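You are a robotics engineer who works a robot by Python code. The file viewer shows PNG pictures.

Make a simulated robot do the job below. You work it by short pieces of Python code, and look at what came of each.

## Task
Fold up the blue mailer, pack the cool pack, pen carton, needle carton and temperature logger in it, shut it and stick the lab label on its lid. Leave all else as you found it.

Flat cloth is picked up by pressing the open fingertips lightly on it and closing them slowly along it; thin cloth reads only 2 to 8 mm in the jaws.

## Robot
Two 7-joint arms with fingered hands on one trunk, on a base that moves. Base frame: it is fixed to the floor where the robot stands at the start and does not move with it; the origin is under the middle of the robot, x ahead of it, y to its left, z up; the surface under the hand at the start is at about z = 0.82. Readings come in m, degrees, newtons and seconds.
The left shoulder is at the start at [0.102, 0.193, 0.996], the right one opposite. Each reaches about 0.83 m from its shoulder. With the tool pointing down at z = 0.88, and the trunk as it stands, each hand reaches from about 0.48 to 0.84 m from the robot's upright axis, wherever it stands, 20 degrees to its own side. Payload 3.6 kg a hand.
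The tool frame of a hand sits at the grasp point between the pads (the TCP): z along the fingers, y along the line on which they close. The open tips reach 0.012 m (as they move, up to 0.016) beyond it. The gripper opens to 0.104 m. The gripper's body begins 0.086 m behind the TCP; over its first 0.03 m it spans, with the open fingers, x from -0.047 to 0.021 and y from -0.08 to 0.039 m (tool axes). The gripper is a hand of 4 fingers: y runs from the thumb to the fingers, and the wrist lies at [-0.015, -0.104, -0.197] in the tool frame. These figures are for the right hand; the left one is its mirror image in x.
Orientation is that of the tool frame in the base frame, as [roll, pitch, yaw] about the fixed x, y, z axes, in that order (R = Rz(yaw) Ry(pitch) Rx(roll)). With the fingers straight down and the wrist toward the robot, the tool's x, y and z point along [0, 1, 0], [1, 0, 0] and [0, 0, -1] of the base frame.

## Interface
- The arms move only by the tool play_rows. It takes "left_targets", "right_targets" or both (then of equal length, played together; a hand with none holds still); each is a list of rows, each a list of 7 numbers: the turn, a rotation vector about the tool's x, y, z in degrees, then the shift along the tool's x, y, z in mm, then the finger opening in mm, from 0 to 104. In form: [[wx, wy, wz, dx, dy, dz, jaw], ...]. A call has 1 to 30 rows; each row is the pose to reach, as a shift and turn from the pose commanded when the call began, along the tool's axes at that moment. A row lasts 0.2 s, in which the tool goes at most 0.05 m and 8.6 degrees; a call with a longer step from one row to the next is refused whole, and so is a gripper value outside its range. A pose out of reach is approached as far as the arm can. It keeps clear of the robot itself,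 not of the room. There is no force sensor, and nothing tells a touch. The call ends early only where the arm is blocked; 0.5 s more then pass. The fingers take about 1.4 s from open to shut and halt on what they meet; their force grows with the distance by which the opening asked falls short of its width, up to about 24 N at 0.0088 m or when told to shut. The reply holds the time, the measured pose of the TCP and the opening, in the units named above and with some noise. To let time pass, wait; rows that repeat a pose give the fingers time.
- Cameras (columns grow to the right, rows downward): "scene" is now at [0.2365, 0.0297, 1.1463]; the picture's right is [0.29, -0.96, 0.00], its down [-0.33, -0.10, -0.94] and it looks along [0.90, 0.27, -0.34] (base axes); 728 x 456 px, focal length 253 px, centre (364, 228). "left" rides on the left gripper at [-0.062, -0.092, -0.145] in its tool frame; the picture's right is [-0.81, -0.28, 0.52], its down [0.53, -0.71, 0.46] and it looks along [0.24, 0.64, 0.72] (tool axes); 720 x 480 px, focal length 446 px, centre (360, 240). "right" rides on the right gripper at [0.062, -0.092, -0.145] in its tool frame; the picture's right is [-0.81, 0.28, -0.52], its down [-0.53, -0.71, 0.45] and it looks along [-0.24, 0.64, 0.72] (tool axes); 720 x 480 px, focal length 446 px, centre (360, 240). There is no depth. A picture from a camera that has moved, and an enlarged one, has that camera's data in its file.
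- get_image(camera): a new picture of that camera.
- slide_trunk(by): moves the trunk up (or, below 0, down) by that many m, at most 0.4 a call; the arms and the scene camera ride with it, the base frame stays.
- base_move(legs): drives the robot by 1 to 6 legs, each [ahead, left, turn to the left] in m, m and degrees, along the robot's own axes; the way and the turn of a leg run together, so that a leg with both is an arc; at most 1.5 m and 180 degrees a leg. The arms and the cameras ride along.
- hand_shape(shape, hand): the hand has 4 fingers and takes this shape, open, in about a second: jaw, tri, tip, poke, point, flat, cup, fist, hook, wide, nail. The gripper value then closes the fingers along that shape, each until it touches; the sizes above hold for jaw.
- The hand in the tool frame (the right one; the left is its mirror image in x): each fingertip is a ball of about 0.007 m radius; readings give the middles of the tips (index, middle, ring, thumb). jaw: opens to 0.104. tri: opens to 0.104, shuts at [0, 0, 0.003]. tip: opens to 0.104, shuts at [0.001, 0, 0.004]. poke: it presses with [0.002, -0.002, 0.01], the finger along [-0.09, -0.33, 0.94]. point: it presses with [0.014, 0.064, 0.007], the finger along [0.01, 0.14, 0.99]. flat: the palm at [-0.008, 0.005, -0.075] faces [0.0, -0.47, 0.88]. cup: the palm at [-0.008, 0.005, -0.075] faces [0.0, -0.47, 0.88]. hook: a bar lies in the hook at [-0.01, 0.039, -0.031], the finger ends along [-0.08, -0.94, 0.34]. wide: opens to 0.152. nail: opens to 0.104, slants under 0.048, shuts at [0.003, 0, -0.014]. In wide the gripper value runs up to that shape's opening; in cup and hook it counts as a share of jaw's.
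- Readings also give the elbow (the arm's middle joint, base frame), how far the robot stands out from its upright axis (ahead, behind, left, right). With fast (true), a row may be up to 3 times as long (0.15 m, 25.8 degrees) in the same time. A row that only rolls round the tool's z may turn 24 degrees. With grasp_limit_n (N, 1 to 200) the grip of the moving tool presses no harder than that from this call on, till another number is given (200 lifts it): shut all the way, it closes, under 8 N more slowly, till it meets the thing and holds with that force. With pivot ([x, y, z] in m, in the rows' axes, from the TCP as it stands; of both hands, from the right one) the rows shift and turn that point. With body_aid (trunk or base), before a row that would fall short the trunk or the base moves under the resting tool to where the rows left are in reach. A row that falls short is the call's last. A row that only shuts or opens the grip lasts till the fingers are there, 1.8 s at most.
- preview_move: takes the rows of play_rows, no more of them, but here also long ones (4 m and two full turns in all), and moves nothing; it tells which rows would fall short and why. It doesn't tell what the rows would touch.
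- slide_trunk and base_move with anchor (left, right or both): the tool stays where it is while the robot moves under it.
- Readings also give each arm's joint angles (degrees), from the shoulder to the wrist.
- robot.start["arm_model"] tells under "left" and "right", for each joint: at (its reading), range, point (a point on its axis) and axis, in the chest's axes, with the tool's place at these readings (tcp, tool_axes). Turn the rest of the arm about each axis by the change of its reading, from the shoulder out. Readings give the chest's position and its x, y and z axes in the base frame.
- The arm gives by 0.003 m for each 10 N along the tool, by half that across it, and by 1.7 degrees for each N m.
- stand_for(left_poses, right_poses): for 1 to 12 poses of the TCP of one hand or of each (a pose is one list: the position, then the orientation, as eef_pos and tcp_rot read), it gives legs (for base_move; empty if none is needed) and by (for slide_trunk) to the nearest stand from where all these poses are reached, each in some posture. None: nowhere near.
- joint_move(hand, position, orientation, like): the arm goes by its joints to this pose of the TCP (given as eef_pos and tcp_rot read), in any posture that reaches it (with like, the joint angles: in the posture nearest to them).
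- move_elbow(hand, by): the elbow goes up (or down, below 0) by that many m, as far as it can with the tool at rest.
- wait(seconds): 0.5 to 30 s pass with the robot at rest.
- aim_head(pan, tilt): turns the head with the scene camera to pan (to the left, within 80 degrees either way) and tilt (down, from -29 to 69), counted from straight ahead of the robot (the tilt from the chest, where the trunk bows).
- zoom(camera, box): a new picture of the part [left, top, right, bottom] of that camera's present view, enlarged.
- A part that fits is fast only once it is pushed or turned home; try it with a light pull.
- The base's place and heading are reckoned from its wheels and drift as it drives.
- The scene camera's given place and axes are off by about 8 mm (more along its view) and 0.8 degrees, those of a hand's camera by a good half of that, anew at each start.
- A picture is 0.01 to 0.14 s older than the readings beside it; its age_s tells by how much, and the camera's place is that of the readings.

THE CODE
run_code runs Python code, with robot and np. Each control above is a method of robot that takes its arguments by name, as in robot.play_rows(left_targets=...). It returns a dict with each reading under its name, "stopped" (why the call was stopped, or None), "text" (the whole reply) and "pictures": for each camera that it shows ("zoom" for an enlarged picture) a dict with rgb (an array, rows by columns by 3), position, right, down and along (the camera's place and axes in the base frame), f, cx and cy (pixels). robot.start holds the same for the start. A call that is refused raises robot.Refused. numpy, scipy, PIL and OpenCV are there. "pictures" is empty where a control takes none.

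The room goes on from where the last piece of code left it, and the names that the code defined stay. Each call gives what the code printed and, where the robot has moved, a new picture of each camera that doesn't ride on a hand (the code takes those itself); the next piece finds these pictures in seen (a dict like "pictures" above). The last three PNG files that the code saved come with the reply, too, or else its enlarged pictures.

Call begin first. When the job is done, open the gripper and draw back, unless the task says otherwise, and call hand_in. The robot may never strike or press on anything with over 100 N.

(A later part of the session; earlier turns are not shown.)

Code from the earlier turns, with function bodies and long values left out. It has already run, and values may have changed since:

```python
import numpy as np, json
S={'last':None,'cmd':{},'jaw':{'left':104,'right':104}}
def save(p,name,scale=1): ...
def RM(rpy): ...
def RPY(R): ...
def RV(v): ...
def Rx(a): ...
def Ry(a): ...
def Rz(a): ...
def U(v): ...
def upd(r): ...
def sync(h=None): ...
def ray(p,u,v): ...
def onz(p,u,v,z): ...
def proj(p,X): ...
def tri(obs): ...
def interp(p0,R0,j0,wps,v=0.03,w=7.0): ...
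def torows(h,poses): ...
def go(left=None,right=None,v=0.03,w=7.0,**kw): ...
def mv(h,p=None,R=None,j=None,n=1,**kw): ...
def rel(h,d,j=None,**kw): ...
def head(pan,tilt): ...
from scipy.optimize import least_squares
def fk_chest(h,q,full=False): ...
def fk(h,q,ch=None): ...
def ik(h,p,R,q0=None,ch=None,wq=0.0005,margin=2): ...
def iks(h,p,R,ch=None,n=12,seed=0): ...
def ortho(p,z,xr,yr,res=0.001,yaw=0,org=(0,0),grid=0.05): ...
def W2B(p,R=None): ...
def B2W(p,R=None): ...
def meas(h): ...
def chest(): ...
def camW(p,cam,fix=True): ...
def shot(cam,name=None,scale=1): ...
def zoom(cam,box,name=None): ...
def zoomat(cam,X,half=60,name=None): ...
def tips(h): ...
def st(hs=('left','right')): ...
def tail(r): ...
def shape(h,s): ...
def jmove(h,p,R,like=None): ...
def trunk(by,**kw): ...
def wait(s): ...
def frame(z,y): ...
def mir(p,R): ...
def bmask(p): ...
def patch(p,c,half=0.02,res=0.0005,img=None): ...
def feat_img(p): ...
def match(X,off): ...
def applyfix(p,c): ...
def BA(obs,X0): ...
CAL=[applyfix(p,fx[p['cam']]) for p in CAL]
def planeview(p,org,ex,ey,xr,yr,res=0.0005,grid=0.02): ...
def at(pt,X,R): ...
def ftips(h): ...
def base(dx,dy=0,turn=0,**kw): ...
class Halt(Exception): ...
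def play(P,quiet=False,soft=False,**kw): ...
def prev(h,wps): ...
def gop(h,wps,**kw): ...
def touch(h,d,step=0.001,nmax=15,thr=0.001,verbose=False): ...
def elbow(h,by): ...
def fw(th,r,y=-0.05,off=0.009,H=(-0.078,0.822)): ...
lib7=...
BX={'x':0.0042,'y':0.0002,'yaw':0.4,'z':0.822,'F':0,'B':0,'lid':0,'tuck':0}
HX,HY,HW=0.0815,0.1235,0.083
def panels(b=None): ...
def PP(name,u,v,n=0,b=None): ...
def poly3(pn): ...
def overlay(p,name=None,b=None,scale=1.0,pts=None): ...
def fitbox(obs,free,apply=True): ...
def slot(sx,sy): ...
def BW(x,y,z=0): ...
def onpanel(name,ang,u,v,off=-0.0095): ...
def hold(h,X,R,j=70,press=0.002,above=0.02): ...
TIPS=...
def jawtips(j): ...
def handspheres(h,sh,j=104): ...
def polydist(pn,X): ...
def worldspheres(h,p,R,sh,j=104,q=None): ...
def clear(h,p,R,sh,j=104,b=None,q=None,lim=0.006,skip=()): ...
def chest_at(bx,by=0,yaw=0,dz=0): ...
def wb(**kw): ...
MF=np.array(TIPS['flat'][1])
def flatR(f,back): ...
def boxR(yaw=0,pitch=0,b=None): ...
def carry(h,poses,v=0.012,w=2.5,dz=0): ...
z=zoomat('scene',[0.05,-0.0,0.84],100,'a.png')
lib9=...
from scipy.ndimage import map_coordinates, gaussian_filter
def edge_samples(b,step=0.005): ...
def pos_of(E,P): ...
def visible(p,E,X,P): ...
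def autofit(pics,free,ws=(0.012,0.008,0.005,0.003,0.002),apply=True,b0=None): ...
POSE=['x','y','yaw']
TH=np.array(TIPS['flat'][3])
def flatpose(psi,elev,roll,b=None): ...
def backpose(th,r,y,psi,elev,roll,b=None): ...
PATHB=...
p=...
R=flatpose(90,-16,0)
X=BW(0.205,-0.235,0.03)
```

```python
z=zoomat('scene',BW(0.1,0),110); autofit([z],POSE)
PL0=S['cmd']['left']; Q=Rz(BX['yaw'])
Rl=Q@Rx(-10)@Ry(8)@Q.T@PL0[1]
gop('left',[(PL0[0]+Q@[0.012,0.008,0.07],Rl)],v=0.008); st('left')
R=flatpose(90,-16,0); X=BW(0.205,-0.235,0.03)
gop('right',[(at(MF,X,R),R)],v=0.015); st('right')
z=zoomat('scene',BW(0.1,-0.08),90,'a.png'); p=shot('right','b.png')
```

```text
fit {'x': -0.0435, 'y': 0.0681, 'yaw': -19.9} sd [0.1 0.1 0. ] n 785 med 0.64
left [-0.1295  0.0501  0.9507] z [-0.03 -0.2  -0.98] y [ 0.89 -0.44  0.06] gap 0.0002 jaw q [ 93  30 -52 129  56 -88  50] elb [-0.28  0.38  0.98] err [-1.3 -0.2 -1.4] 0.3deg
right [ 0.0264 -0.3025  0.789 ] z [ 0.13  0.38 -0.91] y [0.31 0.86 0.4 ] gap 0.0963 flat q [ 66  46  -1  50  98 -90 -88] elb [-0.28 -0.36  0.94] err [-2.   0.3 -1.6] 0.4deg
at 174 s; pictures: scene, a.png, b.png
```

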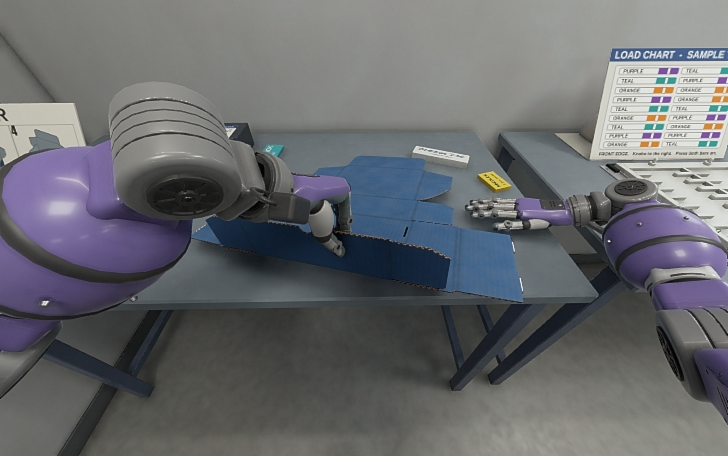

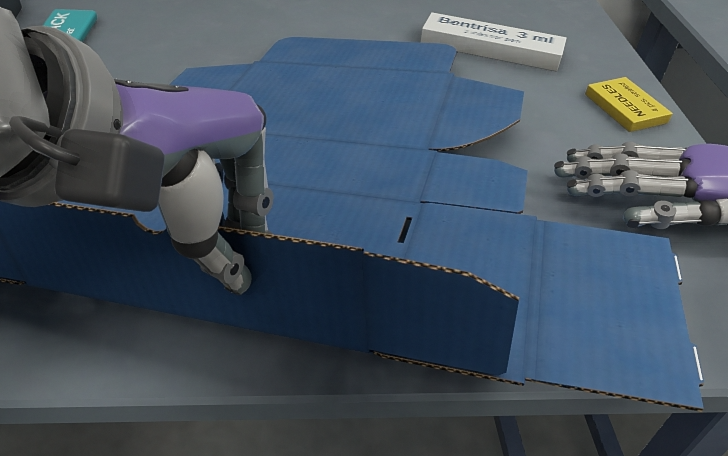

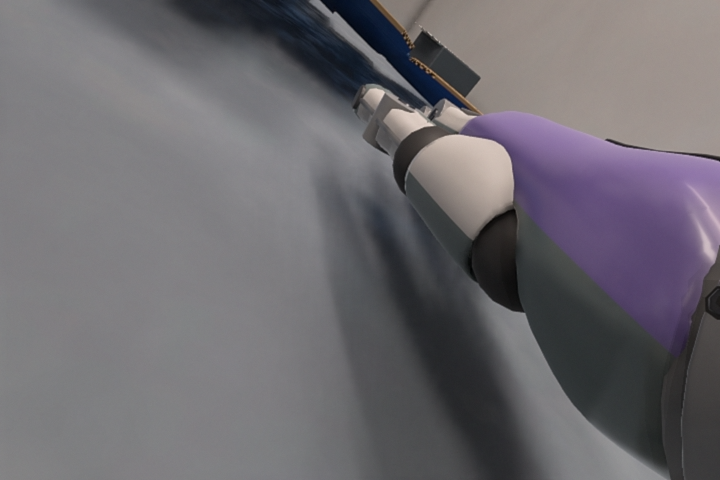

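```python
lib7=lib7.replace("Q=Rz(b['yaw'])\n    out['base']","Q=Rz(b['yaw'])@Ry(b.get('pitch',0))@Rx(b.get('roll',0))\n    out['base']")
open('lib7.py','w').write(lib7); keep=dict(BX); exec(lib7); BX.update(keep); BX['pitch']=0; BX['roll']=0
FLAT=dict(BX)
print(tri([(z,436,149),(p,409,50)]))
BX.update(z=0.86,pitch=10,roll=-8,B=5)
fr=POSE+['z','pitch','roll','B','lid','F','SR']
fitbox([(z,slot(1,-1),(405,230)),(z,('IR',0.0805,0.076),(668,238)),(z,('IR',0.0805,-0.076),(702,407)),(z,('lid',0,-0.114),(432,149)),(z,('F',HW,0.1215),(365,250)),(z,('F',0,0.1215),(370,350)),(z,('DR',0.074,0.127),(523,92)),(z,('DR',0.074,0.067),(520,121)),(z,('lid',0.159,0.114),(259,62)),(z,('DL',0.074,-0.127),(186,69)),(z,('eBR',0.078,0.003),(523,212)),(p,('lid',0,-0.114),(409,50))],fr)
autofit([z,p],fr,ws=(0.006,0.004,0.003)); overlay(z,'a.png',scale=1.5)
print(PP('eBR',0.078,0.003),PP('eBR',0.078,0.064),PP('DR',0.074,0.067),PP('DR',0.074,0.127),PP('lid',0,-0.114),PP('lid',0.1,-0.114)); print(tips('right'))
```

```text
(array([ 0.0689, -0.1038,  0.8735]), [np.float64(0.4), np.float64(0.4)])
{'x': -0.0415, 'y': 0.066, 'yaw': -20.5, 'z': 0.8788, 'pitch': 8.1, 'roll': -6.5, 'B': 2.6, 'lid': -1.4, 'F': 82.5, 'SR': 0.3} res [1.9 0.8 2.3 4.6 1.5 1.1 1.6 0.6 3.1 1.4 1.6 2.8]
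fit {'x': -0.0412, 'y': 0.066, 'yaw': -20.4, 'z': 0.8764, 'pitch': 7.3, 'roll': -6.7, 'B': 0.6, 'lid': 1.5, 'F': 84.8, 'SR': 0.8} sd [0.1 0.1 0.  0.1 0.  0.  0.  0.  0.2 0.1] n 900 med 0.28
[-0.029  -0.1499  0.8888] [ 0.0278 -0.171   0.8817] [ 0.1119 -0.1898  0.8722] [ 0.168  -0.2104  0.8668] [ 0.0739 -0.0976  0.8696] [ 0.1674 -0.1319  0.8607]
[[ 0.0415 -0.2258  0.8513]
 [ 0.0659 -0.2221  0.8505]
 [ 0.0849 -0.2378  0.8502]
 [-0.0006 -0.2573  0.8549]]
at 174 s; pictures: a.png
```

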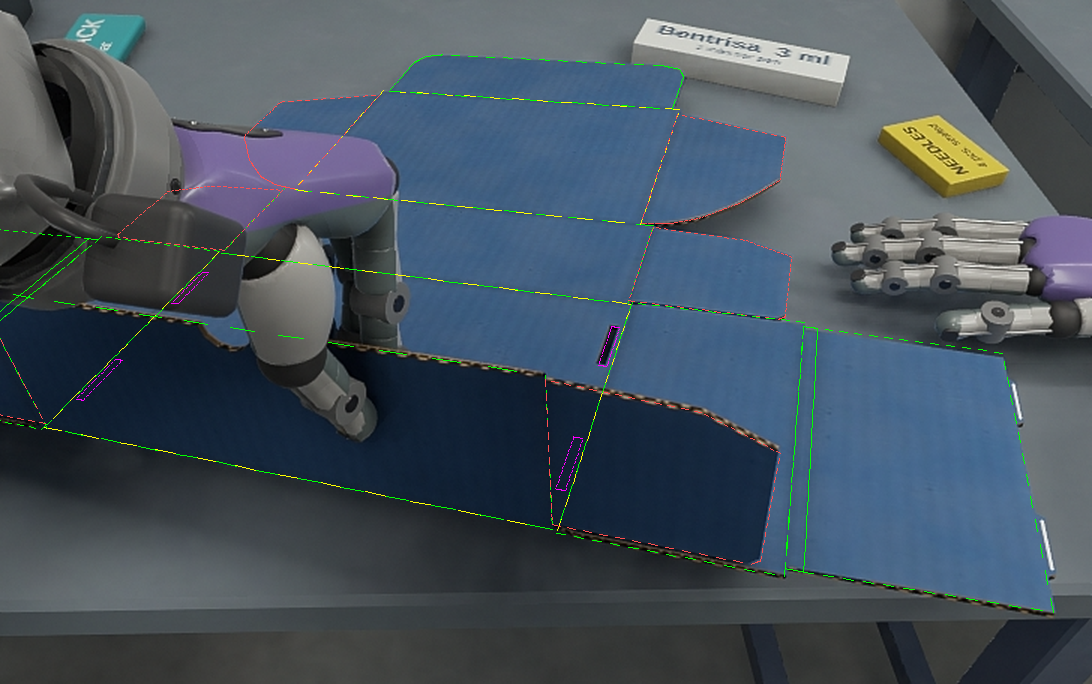

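```python
Q=Rz(BX['yaw'])
Rl=Q@Rx(-14)@Ry(13)@Q.T@PL0[1]
gop('left',[(PL0[0]+Q@[0.022,0.014,0.11],Rl)],v=0.008); st('left')
z=zoomat('scene',BW(0.1,-0.08),90); p=shot('right')
BX.update(z=BX['z']+0.031,pitch=BX['pitch']+4.3,roll=BX['roll']-3.5)
autofit([z,p],fr); overlay(z,'a.png')
print(PP('eBR',0.078,0.003),PP('eBR',0.078,0.064),PP('DR',0.074,0.067),PP('lid',0,-0.114))
FB=dict(FLAT); FB['yaw']=BX['yaw']
def BWf(x,y,z=0): return np.array([FB['x'],FB['y'],0.822])+Rz(FB['yaw'])@np.array([x,y,z])
R=flatpose(90,-12,0)
for y in (-0.2,-0.15,-0.1,-0.07,-0.05): print(y,clear('right',at(MF,BWf(0.215,y,0.024),R),R,'flat',lim=0.012))
```

```text
left [-0.1171  0.0532  0.9925] z [-0.13 -0.23 -0.96] y [ 0.89 -0.46 -0.02] gap 0.0002 jaw q [ 99  27 -47 120  68 -92  47] elb [-0.26  0.38  1.01] err [-0.3  0.9  0.4] 0.2deg
fit {'x': -0.0371, 'y': 0.0659, 'yaw': -21.7, 'z': 0.9085, 'pitch': 12.5, 'roll': -9.8, 'B': 1.6, 'lid': 2.1, 'F': 83.9, 'SR': 0.8} sd [0.1 0.1 0.  0.1 0.  0.  0.  0.  0.2 0.1] n 788 med 0.19
[-0.0262 -0.15    0.9236] [ 0.0296 -0.1718  0.912 ] [ 0.1126 -0.1917  0.8963] [ 0.0751 -0.0992  0.8942]
-0.2 {'table:thumb': 6}
-0.15 {'table:thumb': 6}
-0.1 {'table:thumb': 6}
-0.07 {'table:thumb': 6, 'DR:palm': 9, 'DR:ring': 10}
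-0.05 {'table:thumb': 6, 'DR:palm': 6, 'lid:ring': 7, 'DR:ring': 9, 'lid:index': 11}
at 175 s; pictures: scene, a.png
```

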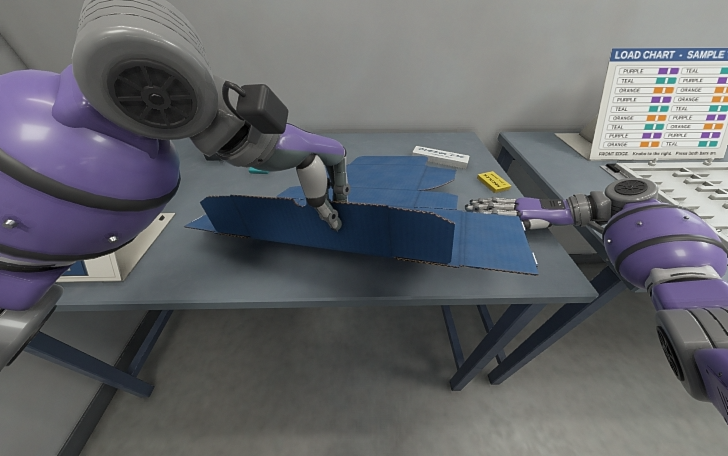

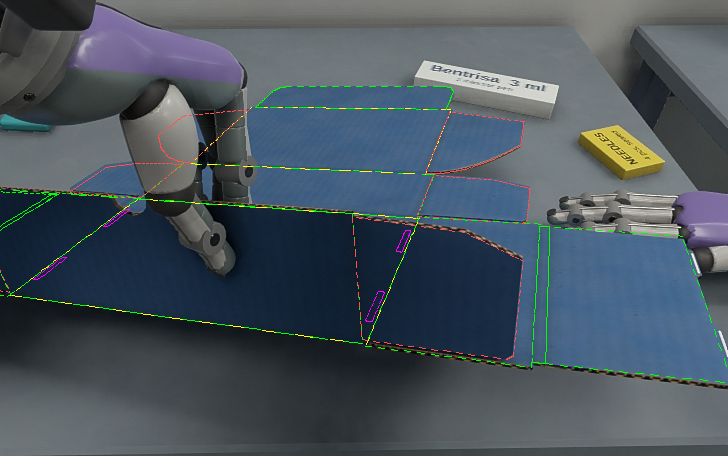

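```python
R=flatpose(90,-12,0)
gop('right',[(at(MF,BWf(0.215,-0.22,0.027),R),R),(at(MF,BWf(0.215,-0.055,0.027),R),R)],v=0.012); st('right')
R=flatpose(92,0,0)
pR=at(MF,BWf(0.215,-0.05,0.06),R); print(clear('right',pR,R,'flat',lim=0.012,q=ik('right',pR,R)[0]))
gop('right',[(pR,R)],v=0.006,w=2); st('right')
z=zoomat('scene',BW(0.1,-0.08),90,'a.png')
Rl=Q@Rx(-8)@Ry(-8)@Q.T@PL0[1]
gop('left',[(PL0[0]+Q@[-0.004,0.008,0.022],Rl)],v=0.008); st()
z=zoomat('scene',BW(0.1,-0.08),90,'b.png'); p=shot('right','c.png')
```

```text
right [ 0.0925 -0.1362  0.7819] z [ 0.17  0.43 -0.89] y [0.33 0.82 0.46] gap 0.0963 flat q [ 70  31  -9  56  92 -74 -77] elb [-0.25 -0.29  0.91] err [-1.8  0.9  0.4] 0.2deg
{'lid:index': -11, 'lid:middle': -11, 'DR:ring': -10, 'DR:index': -8, 'DR:middle': -7, 'lid:ring': -7, 'lid:indextip': -7, 'DR:palm': -7, 'lid:middletip': -4, 'lid:ringtip': -4, 'table:cam': 8, 'table:wrist': 9, 'table:thumb': 10, 'B:index': 11}
right [ 0.1032 -0.1194  0.7966] z [ 0.21  0.6  -0.77] y [0.26 0.73 0.64] gap 0.0963 flat q [ 73  27  -4  46  99 -78 -88] elb [-0.24 -0.27  0.91] err [-0.9 -0.6 -1.8] 0.3deg
left [-0.1437  0.0568  0.9039] z [ 0.24 -0.25 -0.94] y [ 0.86 -0.4   0.32] gap 0.0002 jaw q [ 78  37 -57 142  28 -76  52] elb [-0.34  0.41  0.93] err [-0.5  1.1 -0.2] 0.3deg
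right [ 0.1031 -0.1194  0.7964] z [ 0.21  0.6  -0.77] y [0.26 0.73 0.63] gap 0.0963 flat q [ 73  26  -4  46  99 -78 -88] elb [-0.24 -0.27  0.91] err [-1.  -0.5 -2. ] 0.5deg
at 184 s; pictures: scene, a.png, b.png, c.png
```

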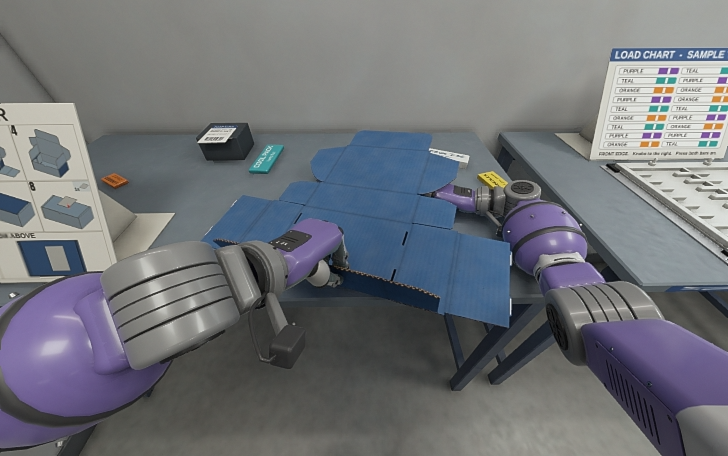

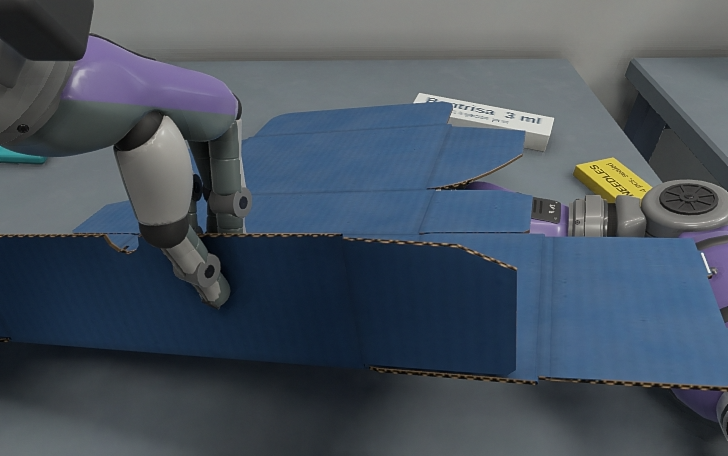

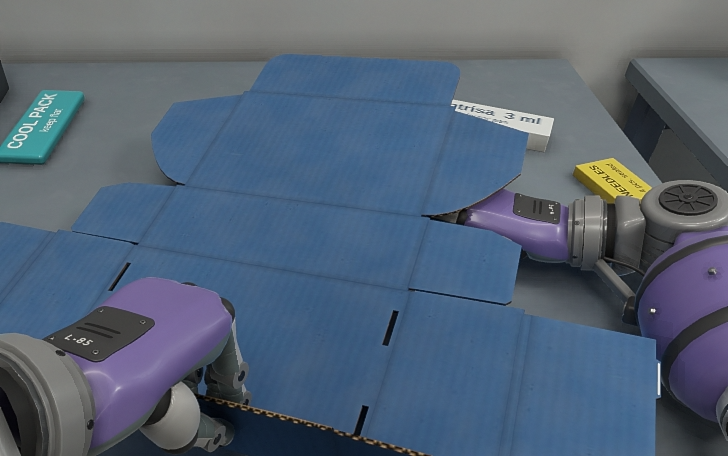

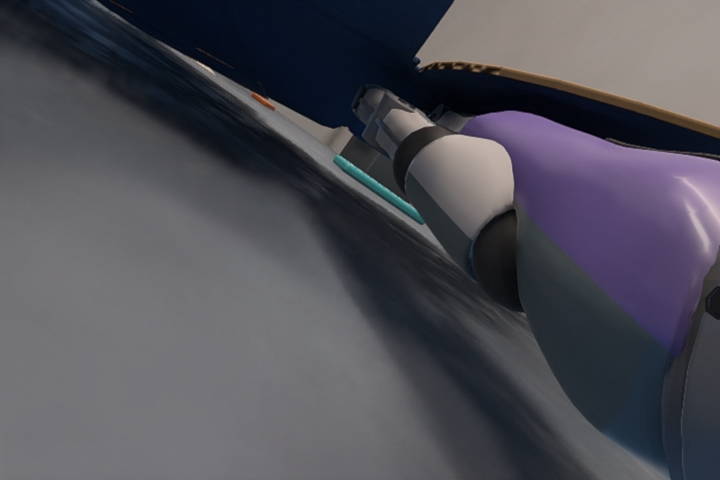

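```python
elbow('right',0.06)
z=zoomat('scene',BWf(0.1,0.0,0.03),125)
BX.update(x=-0.045,y=0.07,z=0.852,pitch=-12,roll=-3,B=0,lid=0,F=85,yaw=-21)
save(z,'a.png')
```

```text
elbow [-0.23 -0.33  0.97]
at 185 s; pictures: scene, a.png
```

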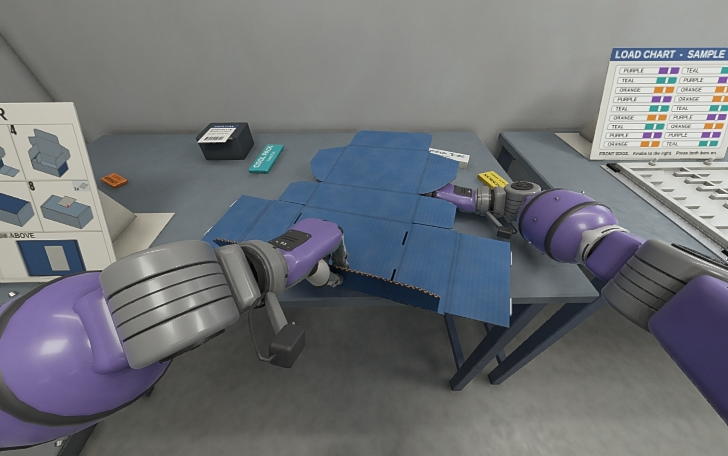

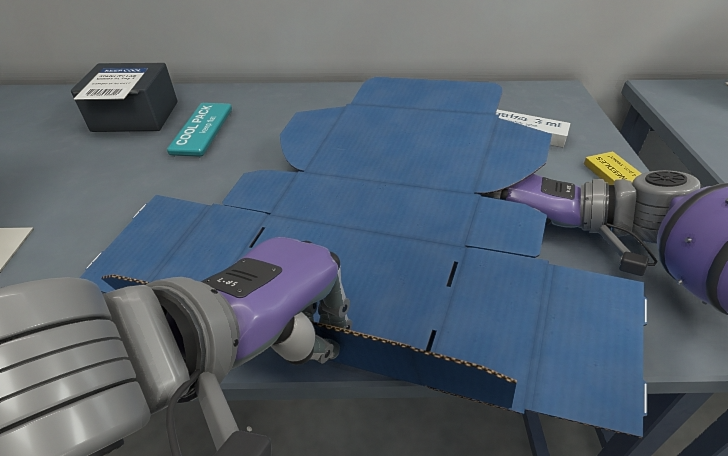

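```python
fitbox([(z,slot(1,-1),(452,274)),(z,slot(1,1),(257,237)),(z,('IR',0.0805,0.076),(643,282)),(z,('IR',0.0805,-0.076),(641,436)),(z,('lid',0,-0.114),(476,194)),(z,('DL',0.074,-0.127),(295,113)),(z,('IL',0.0805,-0.076),(156,196)),(z,('lid',0.159,-0.114),(499,115))],POSE+['z','pitch','roll'])
autofit([z],fr,ws=(0.006,0.004,0.003)); print(PP('base',-HX,HY),PP('base',-HX,-HY),PP('IL',0.08,0.076))
rel('left',[0,0,-0.006]); mv('left',j=45,grasp_limit_n=200); wait(0.5)
z=zoomat('scene',BWf(0.1,0.0,0.03),125); autofit([z],fr); overlay(z,'a.png'); print(PP('base',-HX,HY),PP('base',-HX,-HY),PP('IL',0.08,0.076))
```

```text
{'x': -0.0414, 'y': 0.066, 'yaw': -21.0, 'z': 0.8548, 'pitch': -8.2, 'roll': -5.1} res [1.3 1.1 0.7 1.  2.8 1.9 1.5 1.5]
fit {'x': -0.042, 'y': 0.0665, 'yaw': -21.3, 'z': 0.8553, 'pitch': -8.2, 'roll': -5.6, 'B': -0.4, 'lid': 1.0, 'F': 85.0, 'SR': 0.7} sd [0.1 0.1 0.  0.1 0.  0.  0.  0.  0.1 0.1] n 874 med 0.37
[-0.0709  0.2097  0.8316] [-0.1634 -0.0181  0.8556] [-0.0016  0.3659  0.8158]
fit {'x': -0.0383, 'y': 0.0631, 'yaw': -21.1, 'z': 0.8504, 'pitch': -5.7, 'roll': -0.3, 'B': 10.5, 'lid': -0.6, 'F': 80.3, 'SR': -1.9} sd [0.1 0.1 0.  0.1 0.  0.  0.  0.  0.6 0.1] n 843 med 0.30
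[-0.0694  0.2075  0.8416] [-0.1585 -0.0229  0.8429] [-0.0024  0.3655  0.8413]
at 189 s; pictures: scene, a.png
```

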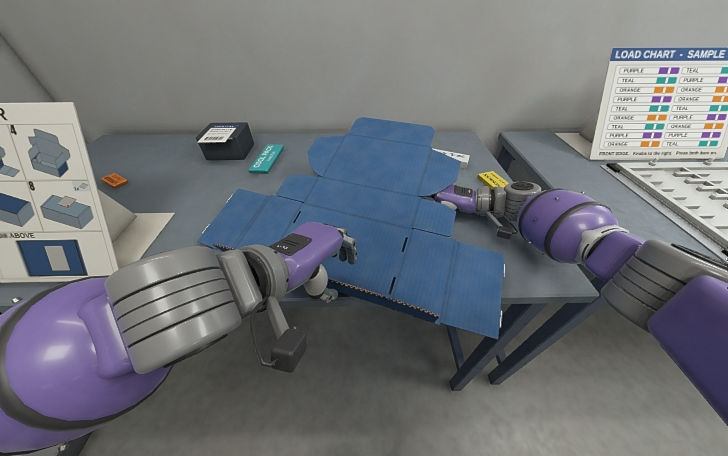

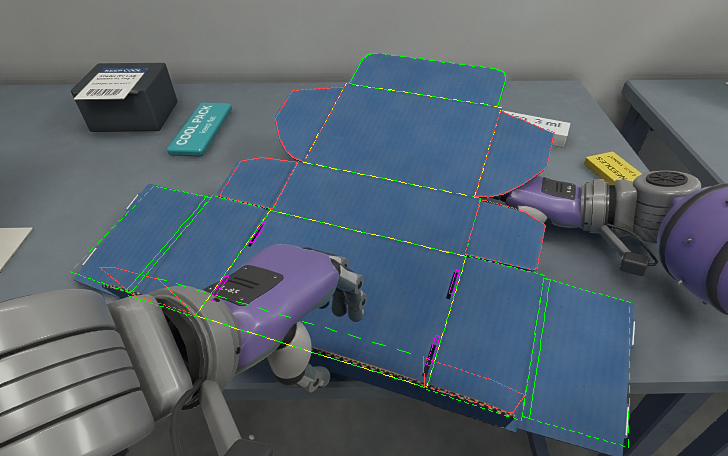

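```python
fitbox([(z,slot(1,-1),(450,284)),(z,slot(1,1),(258,234)),(z,('IR',0.0805,0.076),(631,303)),(z,('IR',0.0805,-0.076),(628,452)),(z,('lid',0,-0.114),(476,197)),(z,('DL',0.074,-0.127),(292,90)),(z,('IL',0.0805,-0.076),(152,185)),(z,('IL',0.0805,0.076),(72,276)),(z,('lid',0.159,-0.114),(502,108)),(z,('F',HW,0.1215),(427,385)),(z,('eFR',0.078,-0.064),(515,416))],POSE+['z','pitch','roll','B','F'])
autofit([z],fr,ws=(0.003,0.002)); overlay(z,'a.png',scale=1.5); print(PP('base',-HX,HY),PP('base',-HX,-HY),PP('IL',0.08,0.076)); print(tips('left'))
```

```text
{'x': -0.0395, 'y': 0.0623, 'yaw': -20.9, 'z': 0.8464, 'pitch': -10.0, 'roll': 0.3, 'B': 5.8, 'F': 74.7} res [5.2 0.5 0.9 3.2 0.9 0.3 0.3 1.1 0.8 6.4 6.9]
fit {'x': -0.0415, 'y': 0.0633, 'yaw': -21.0, 'z': 0.8471, 'pitch': -11.3, 'roll': 0.1, 'B': 3.7, 'lid': 0.1, 'F': 77.9, 'SR': -1.5} sd [0.1 0.1 0.  0.1 0.  0.  0.  0.  0.1 0.1] n 875 med 0.29
[-0.0718  0.2073  0.8314] [-0.1603 -0.0233  0.8308] [-0.0054  0.3655  0.8329]
[[-0.1217  0.0382  0.9046]
 [-0.1127  0.0541  0.9031]
 [-0.1057  0.0688  0.904 ]
 [-0.1688  0.0683  0.8857]]
at 189 s; pictures: a.png
```

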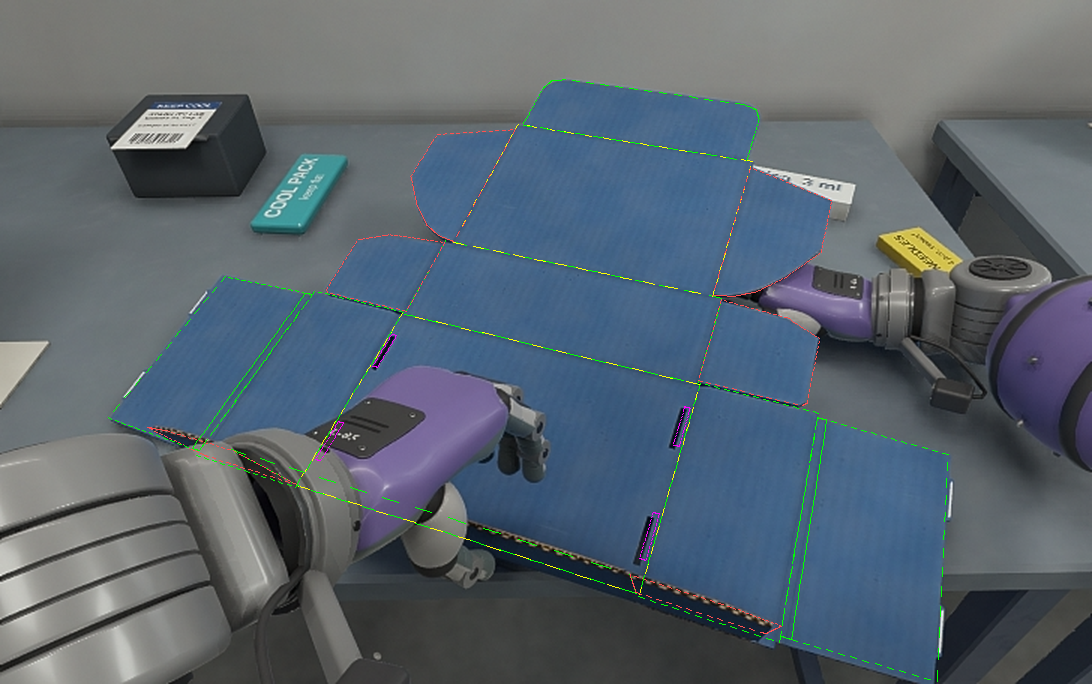

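```python
FB.update(x=-0.04,y=0.063,yaw=-21)
rel('left',[0.01,0,0.05])
RH=boxR(-55,0,FB); X=BWf(0.003,0.0)
gop('left',[([X[0]-0.02,X[1],0.95],Rz(20)@RH,60),([X[0],X[1],0.90],RH,70),([X[0],X[1],0.86],RH,70)],v=0.02)
go(left=[([X[0],X[1],0.836],RH,70)],v=0.004)
touch('left',[0,0,-1],step=0.0015,nmax=6,thr=0.002); st(); print(tips('left'))
z=zoomat('scene',BWf(0.1,0.0,0.03),125); p=shot('left','b.png')
BX.update(z=0.822,pitch=0,roll=0,B=32,F=83,SR=0,lid=0)
autofit([z,p],POSE+['B'],ws=(0.02,0.012,0.008,0.005)); autofit([z,p],POSE+['B','lid','F','DR','eBR'],ws=(0.006,0.004,0.002)); overlay(z,'a.png',scale=1.5)
```

```text
left [-0.0379  0.0607  0.8404] z [ 0.01 -0.02 -1.  ] y [ 0.25 -0.97  0.02] gap 0.0718 jaw q [ 93  23 -59  88  80 -72 -31] elb [-0.26  0.35  0.97] err [-0.7 -1.2  5.9] 1.1deg
right [ 0.1037 -0.1193  0.7944] z [ 0.22  0.6  -0.77] y [0.25 0.73 0.64] gap 0.096 flat q [  86   42  -61   45  152  -61 -102] elb [-0.23 -0.33  0.97] err [-0.4 -0.5 -4. ] 0.4deg
[[-0.0337  0.0182  0.8374]
 [-0.0173  0.023   0.8377]
 [-0.0002  0.0262  0.8404]
 [-0.0481  0.1024  0.8365]]
fit {'x': -0.0431, 'y': 0.0659, 'yaw': -21.8, 'B': 33.5} sd [0.1 0.1 0.  0. ] n 1167 med 1.11
fit {'x': -0.0419, 'y': 0.0656, 'yaw': -21.8, 'B': 37.6, 'lid': -6.0, 'F': 81.0, 'DR': -0.7, 'eBR': 4.4} sd [0.1 0.1 0.  0.  0.1 0.1 0.3 0.5] n 1075 med 0.59
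at 194 s; pictures: scene, b.png, a.png
```

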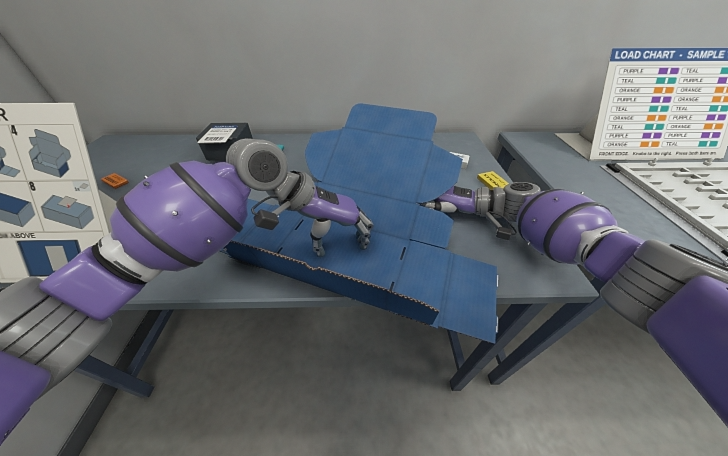

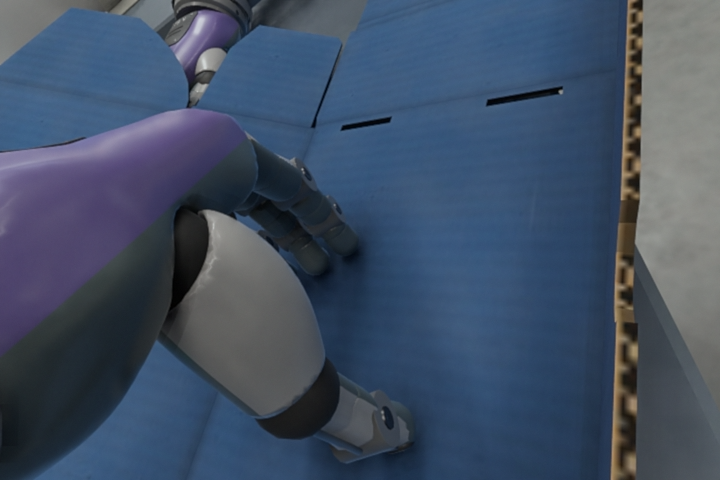

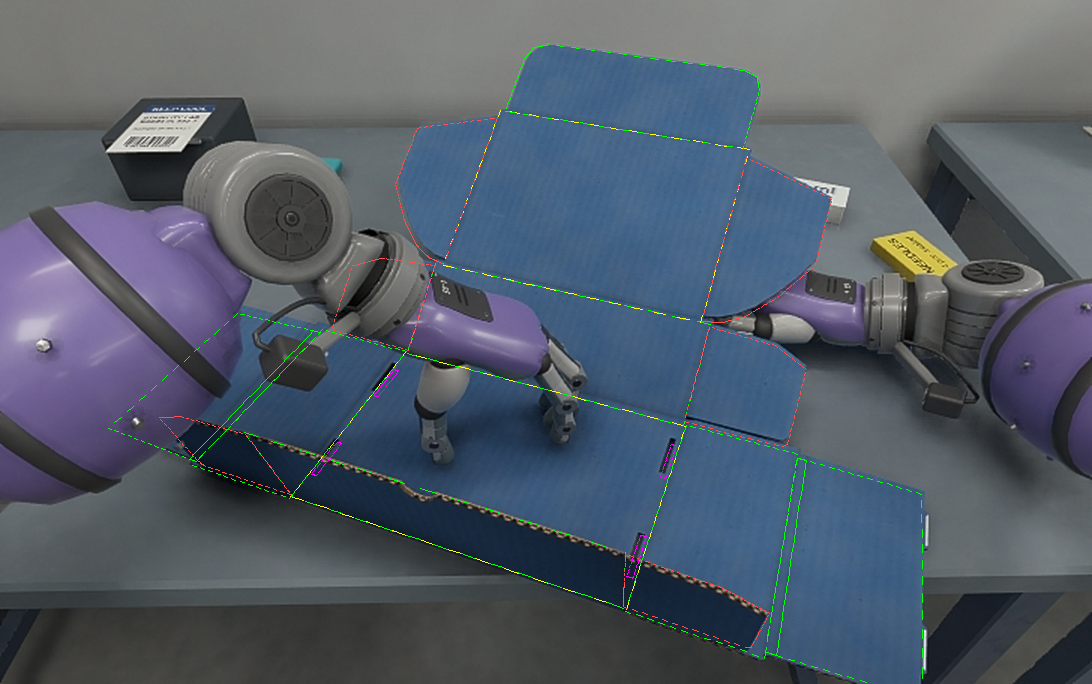

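```python
go(left=[(S['cmd']['left'][0]+[0,0,-0.007],None)],v=0.003); st('left'); print(tips('left')[:,2])
z=zoomat('scene',BWf(0.1,0.0,0.03),125); p=shot('left'); autofit([z,p],POSE+['B','lid','F'],ws=(0.008,0.005,0.003,0.002))
W=[backpose(*a)[:2] for a in ((45,0.088,-0.092,94,1,0),(55,0.083,-0.092,96,1,0),(65,0.08,-0.095,98,0,0),(76,0.075,-0.095,100,-3,0),(86,0.073,-0.095,100,-6,0))]
print(W[0][0]-S['cmd']['right'][0])
pl,Rl=meas('left'); print(clear('left',pl,Rl,'jaw',70,b=wb(B=90,lid=0),lim=0.02))
gop('right',W,v=0.006,w=2); st(); print(tips('left')[:,2],ftips('right'))
z=zoomat('scene',BWf(0.1,0.0,0.1),150); p=shot('left'); BX.update(B=80,lid=0); autofit([z,p],POSE+['B'],ws=(0.02,0.012,0.008,0.005)); autofit([z,p],POSE+['B','lid','F','DR','eBR'],ws=(0.006,0.004,0.002)); overlay(z,'a.png',scale=1.5)
```

```text
left [-0.0364  0.0606  0.8348] z [ 0.01 -0.01 -1.  ] y [ 0.25 -0.97  0.02] gap 0.0718 jaw q [ 93  23 -60  88  80 -71 -31] elb [-0.27  0.35  0.97] err [ 0.8 -1.4  7.3] 1.0deg
[0.8317 0.832  0.8348 0.8309]
fit {'x': -0.0422, 'y': 0.0659, 'yaw': -21.9, 'B': 36.1, 'lid': -0.7, 'F': 82.4} sd [0.1 0.1 0.  0.  0.1 0.1] n 1137 med 0.29
[-0.0061  0.0185  0.0065]
{'base:middletip': 1, 'base:thumbtip': 1, 'base:indextip': 1, 'table:middletip': 4, 'table:thumbtip': 4, 'table:indextip': 4, 'base:ringtip': 6, 'table:ringtip': 9, 'B:ring': 10, 'base:thumb': 10, 'table:thumb': 13, 'base:middle': 15, 'base:index': 15, 'lid:ring': 16, 'B:ringtip': 17, 'table:middle': 18, 'table:index': 18, 'base:ring': 19}
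left [-0.038   0.0615  0.832 ] z [ 0.01 -0.01 -1.  ] y [ 0.24 -0.97  0.01] gap 0.0665 jaw q [ 93  23 -61  88  80 -72 -31] elb [-0.26  0.35  0.98] err [-0.8 -0.4  4.5] 0.4deg
right [ 0.0458 -0.0877  0.8231] z [ 0.11  0.55 -0.83] y [0.18 0.81 0.56] gap 0.096 flat q [ 81  50 -54  70 137 -56 -84] elb [-0.25 -0.36  0.97] err [-1.2 -0.  -0.5] 0.7deg
[0.8283 0.8291 0.8315 0.8285] [[ 0.0104  0.0953 -0.0248]
 [-0.0105  0.1061 -0.0192]
 [-0.0333  0.0984 -0.0236]
 [ 0.0431  0.0557 -0.0471]]
fit {'x': -0.0418, 'y': 0.0686, 'yaw': -20.1, 'B': 90.5} sd [0.1 0.1 0.  0.1] n 1089 med 0.55
fit {'x': -0.0424, 'y': 0.069, 'yaw': -20.1, 'B': 90.7, 'lid': -0.5, 'F': 83.4, 'DR': -0.8, 'eBR': 2.6} sd [0.1 0.1 0.  0.1 0.1 0.1 0.5 0.2] n 1043 med 0.27
at 199 s; pictures: scene, a.png
```

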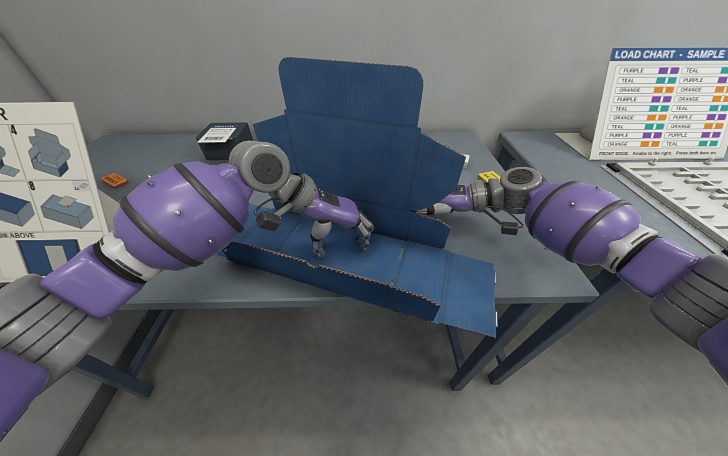

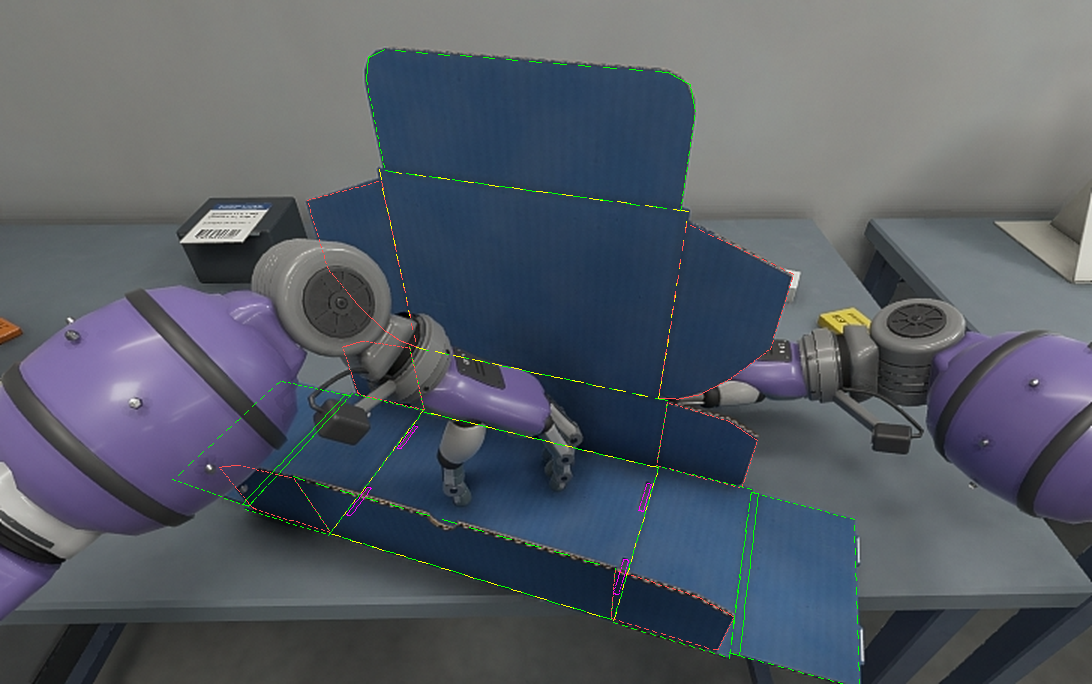

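```python
ps=camW(seen['scene'],'scene')
ct,e=tri([(CAL[2],86.5,120),(ps,75.5,103)]); cb=onz(ps,111,281,0.822); print(ct,e,cb)
W=[backpose(*a)[:2] for a in ((70,0.078,-0.095,98,-2,0),(55,0.083,-0.092,96,-1,0),(46,0.088,-0.092,94,-1,0))]
gop('right',W,v=0.006,w=2); wait(1)
z=zoomat('scene',BWf(0.1,0.0,0.1),150); p=shot('left'); BX.update(B=56,lid=0); autofit([z,p],POSE+['B'],ws=(0.02,0.012,0.008,0.005)); autofit([z,p],POSE+['B','lid','F','DR','eBR'],ws=(0.006,0.004,0.002)); overlay(z,'a.png')
print(clear('right',*meas('right'),'flat'))
```

```text
[0.0555 0.4666 1.0851] [np.float64(2.3), np.float64(2.3)] [-0.0941  0.4884  0.822 ]
fit {'x': -0.0421, 'y': 0.069, 'yaw': -20.1, 'B': 48.2} sd [0.1 0.1 0.  0. ] n 1165 med 0.55
fit {'x': -0.0425, 'y': 0.0692, 'yaw': -20.1, 'B': 49.0, 'lid': -1.2, 'F': 84.0, 'DR': 1.2, 'eBR': 1.3} sd [0.1 0.1 0.  0.  0.1 0.1 1.2 0.3] n 1113 med 0.30
{'lid:thumbtip': 4, 'B:thumbtip': 4, 'lid:thumb': 6, 'B:thumb': 6}
at 203 s; pictures: scene, a.png
```

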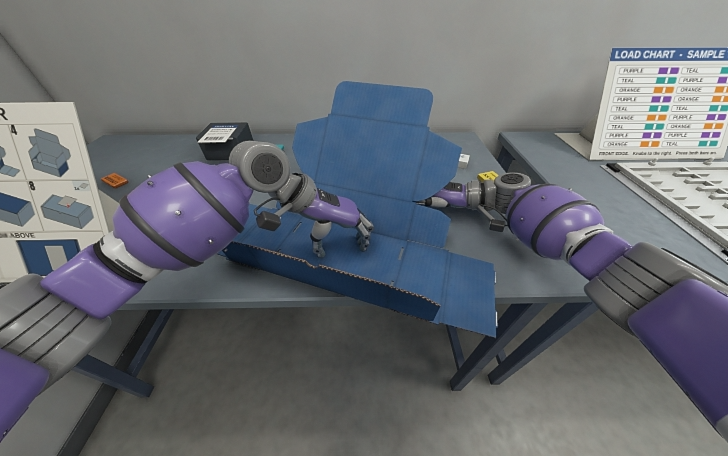

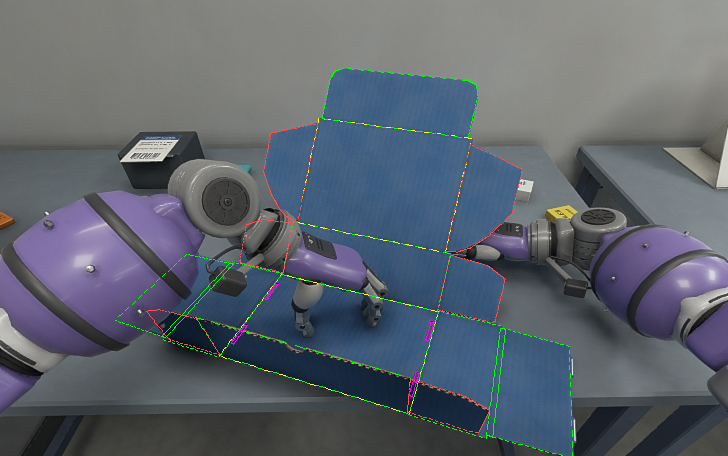

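```python
lib10=r'''
_u=U([0.147,0,0.265])
CARD=(np.array([-0.092,0.467,0.82]),np.array([_u,[0,1,0],np.cross(_u,[0,1,0])]).T,[(0,0),(0.303,0),(0.303,0.39),(0,0.39)])
def clear(h,p,R,sh,j=104,b=None,q=None,lim=0.006,skip=()):
    X,r,lab=worldspheres(h,p,R,sh,j,q); res={}
    P=panels(b); P['card']=CARD
    for k,pn in P.items():
        if k in skip: continue
        d=polydist(pn,X)-r-0.0015
        for i in np.where(d<(lim if k!='card' else 0.04))[0]: res[k+':'+lab[i]]=min(res.get(k+':'+lab[i],1),d[i])
    if 'table' not in skip:
        d=X[:,2]-r-0.82+np.maximum(0,-0.145-X[:,0]-r)*3
        for i in np.where(d<lim)[0]: res['table:'+lab[i]]=min(res.get('table:'+lab[i],1),d[i])
    return {k:int(round(v*1000)) for k,v in sorted(res.items(),key=lambda kv:kv[1])}
def Q_(h): return np.array(S['last'][h+'_joint angles'])
'''
open('lib10.py','w').write(lib10); exec(lib10)
for (x,y,yw,j) in ((-0.02,0.23,-30,80),(-0.025,0.22,-45,80),(-0.03,0.215,-60,90)):
    X=BW(x,y,0.012); R=boxR(yw); q,ep,er=ik('left',X,R)
    print(yw,q.round(),round(ep,1),fk('left',q)[2][3].round(2),clear('left',X,R,'jaw',j,b=wb(B=135,lid=4),q=q,lim=0.02,skip=('table','SL','IL','TL')))
```

```text
-30 [ 92.  41. -51.  76.  85. -69. -36.] 0.0 [-0.32  0.44  0.99] {'eBL:middle': 4, 'eBL:index': 6, 'DL:palm': 17, 'DL:index': 18, 'eBL:ring': 20}
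-45 [ 94.  38. -51.  69.  91. -77. -53.] 0.0 [-0.31  0.42  1.  ] {'eBL:ring': -4, 'eBL:middle': 0, 'DL:palm': 1, 'DL:index': 2, 'eBL:index': 13, 'eBL:ringtip': 15}
-60 [ 96.  34. -51.  61.  95. -86. -70.] 0.0 [-0.29  0.41  1.  ] {'DL:palm': -11, 'DL:index': -5, 'eBL:ring': -2, 'DL:middle': 6, 'eBL:middle': 8}
at 203 s; pictures: none, as the robot has not moved
```

```python
rel('left',[0,0,0.025])
X=BW(-0.025,0.245); R=boxR(-30)
gop('left',[(BW(-0.0,0.08,0.07),None,70),(BW(-0.015,0.2,0.07),R,80),(BW(-0.025,0.245,0.04),R,80)],v=0.02)
hold('left',X,R,80,press=0.003); print(tips('left')[:,2],clear('left',*meas('left'),'jaw',80,b=wb(B=135,lid=4),q=Q_('left'),lim=0.02,skip=('table','SL','IL','TL')))
z=zoomat('scene',BWf(0.1,0.0,0.1),150); p=shot('left'); autofit([z,p],POSE+['B','lid','F'],ws=(0.008,0.005,0.003))
W=[backpose(*a)[:2] for a in ((55,0.083,-0.092,96,1,0),(65,0.08,-0.095,98,0,0),(80,0.074,-0.095,100,-4,0),(95,0.072,-0.092,100,-10,0),(108,0.07,-0.09,100,-17,0))]
gop('right',W,v=0.006,w=2); st()
z=zoomat('scene',BWf(0.0,0.0,0.1),170); p=shot('left'); BX.update(B=106,lid=0); autofit([z,p],POSE+['B'],ws=(0.02,0.012,0.008,0.005)); autofit([z,p],POSE+['B','lid','F'],ws=(0.006,0.004,0.002)); overlay(z,'a.png'); overlay(p,'b.png')
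```

```text
left [0.0179 0.3077 0.8337] z [ 0. -0. -1.] y [ 0.64 -0.77  0.  ] gap 0.078 jaw q [ 91  42 -50  74  86 -70 -39] elb [-0.32  0.44  1.  ] err [-0.3 -0.2  2.2] 0.3deg
[0.8293 0.8302 0.8326 0.8306] {'eBL:index': 16, 'eBL:middle': 19}
fit {'x': -0.0428, 'y': 0.0695, 'yaw': -20.1, 'B': 48.8, 'lid': -0.9, 'F': 84.2} sd [0.1 0.1 0.  0.  0.1 0.1] n 1235 med 0.38
left [0.0181 0.3075 0.8334] z [ 0.   -0.01 -1.  ] y [ 0.64 -0.77  0.01] gap 0.0788 jaw q [ 91  42 -49  74  86 -70 -39] elb [-0.32  0.44  0.99] err [-0.  -0.4  1.9] 0.4deg
right [ 0.0229 -0.0816  0.8243] z [ 0.06  0.38 -0.92] y [0.16 0.91 0.38] gap 0.096 flat q [ 86  54 -60  80 125 -54 -71] elb [-0.26 -0.37  1.  ] err [-2.2 -1.5 -2.1] 0.3deg
fit {'x': -0.072, 'y': 0.0812, 'yaw': -28.2, 'B': 89.4} sd [0.2 0.1 0.  0.2] n 652 med 1.21
fit {'x': -0.0765, 'y': 0.0845, 'yaw': -29.4, 'B': 81.6, 'lid': 9.0, 'F': 83.6} sd [0.1 0.1 0.  0.2 0.5 0.2] n 704 med 0.73
at 214 s; pictures: scene, a.png, b.png
```

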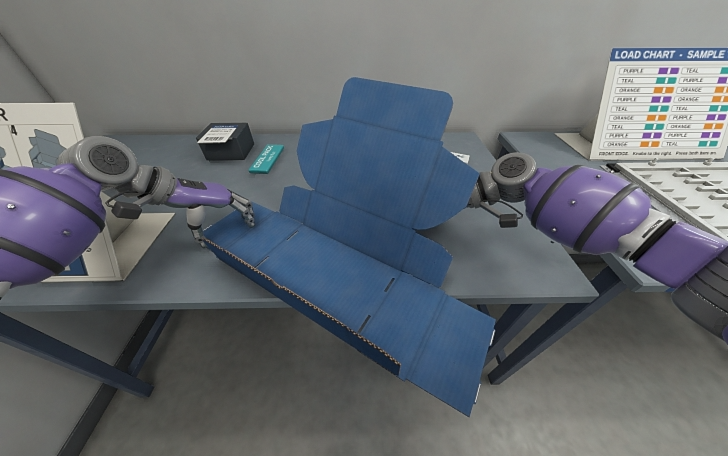

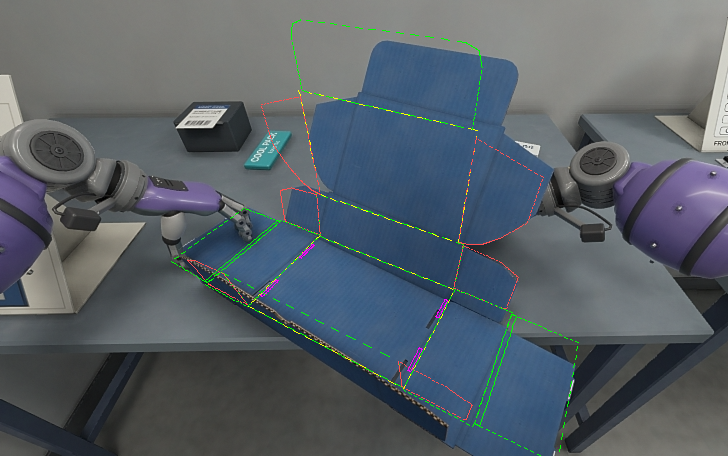

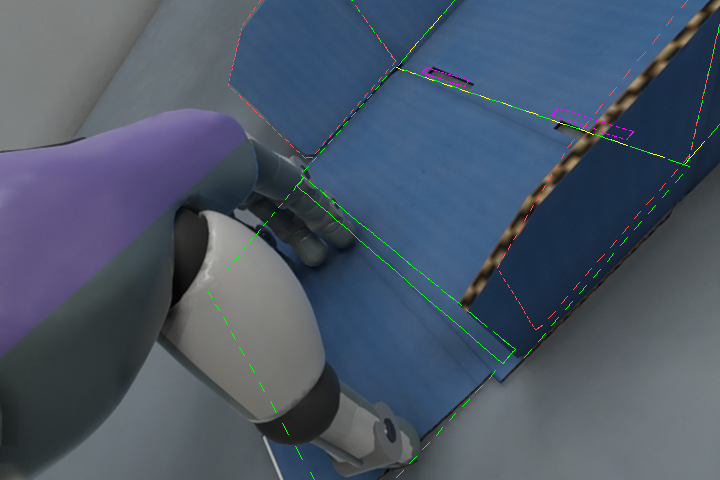

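```python
BX.update(B=70,lid=0)
fitbox([(z,slot(1,-1),(434,315)),(z,slot(1,1),(305,253)),(z,('IR',0.0805,0.076),(576,367)),(z,('lid',0,-0.114),(463,243)),(z,('DL',0.074,-0.127),(316,102)),(z,('lid',0.159,-0.114),(507,129)),(z,('lid',0.159,0.114),(359,92)),(z,('F',HW,0.1215),(390,380)),(p,slot(1,1),(448,79))],POSE+['B','lid','F','pitch','roll','z'])
autofit([z,p],POSE+['B','lid','F','pitch','roll','z','SL'],ws=(0.006,0.004,0.002)); overlay(z,'a.png',scale=1.5)
print(ftips('left'),tips('left')); print(clear('right',*meas('right'),'flat'))
```

```text
{'x': -0.0835, 'y': 0.0922, 'yaw': -33.0, 'B': 58.0, 'lid': -21.1, 'F': 100.2, 'pitch': -12.2, 'roll': 0.8, 'z': 0.8105} res [5.  0.4 4.6 3.3 1.8 1.  2.7 2.4 1.3]
fit {'x': -0.0878, 'y': 0.0965, 'yaw': -33.5, 'B': 57.5, 'lid': -4.0, 'F': 87.0, 'pitch': -1.4, 'roll': -0.5, 'z': 0.8221, 'SL': 1.3} sd [0.1 0.1 0.  0.1 0.1 0.1 0.  0.  0.1 0.1] n 1209 med 0.31
[[-0.0062  0.0469  0.0046]
 [ 0.0103  0.0476  0.0043]
 [ 0.0283  0.0474  0.0012]
 [-0.0001 -0.0486  0.0029]] [[ 0.0434  0.2674  0.8291]
 [ 0.0565  0.2775  0.8294]
 [ 0.0702  0.2891  0.8325]
 [-0.013   0.3447  0.8302]]
{}
at 214 s; pictures: a.png
```

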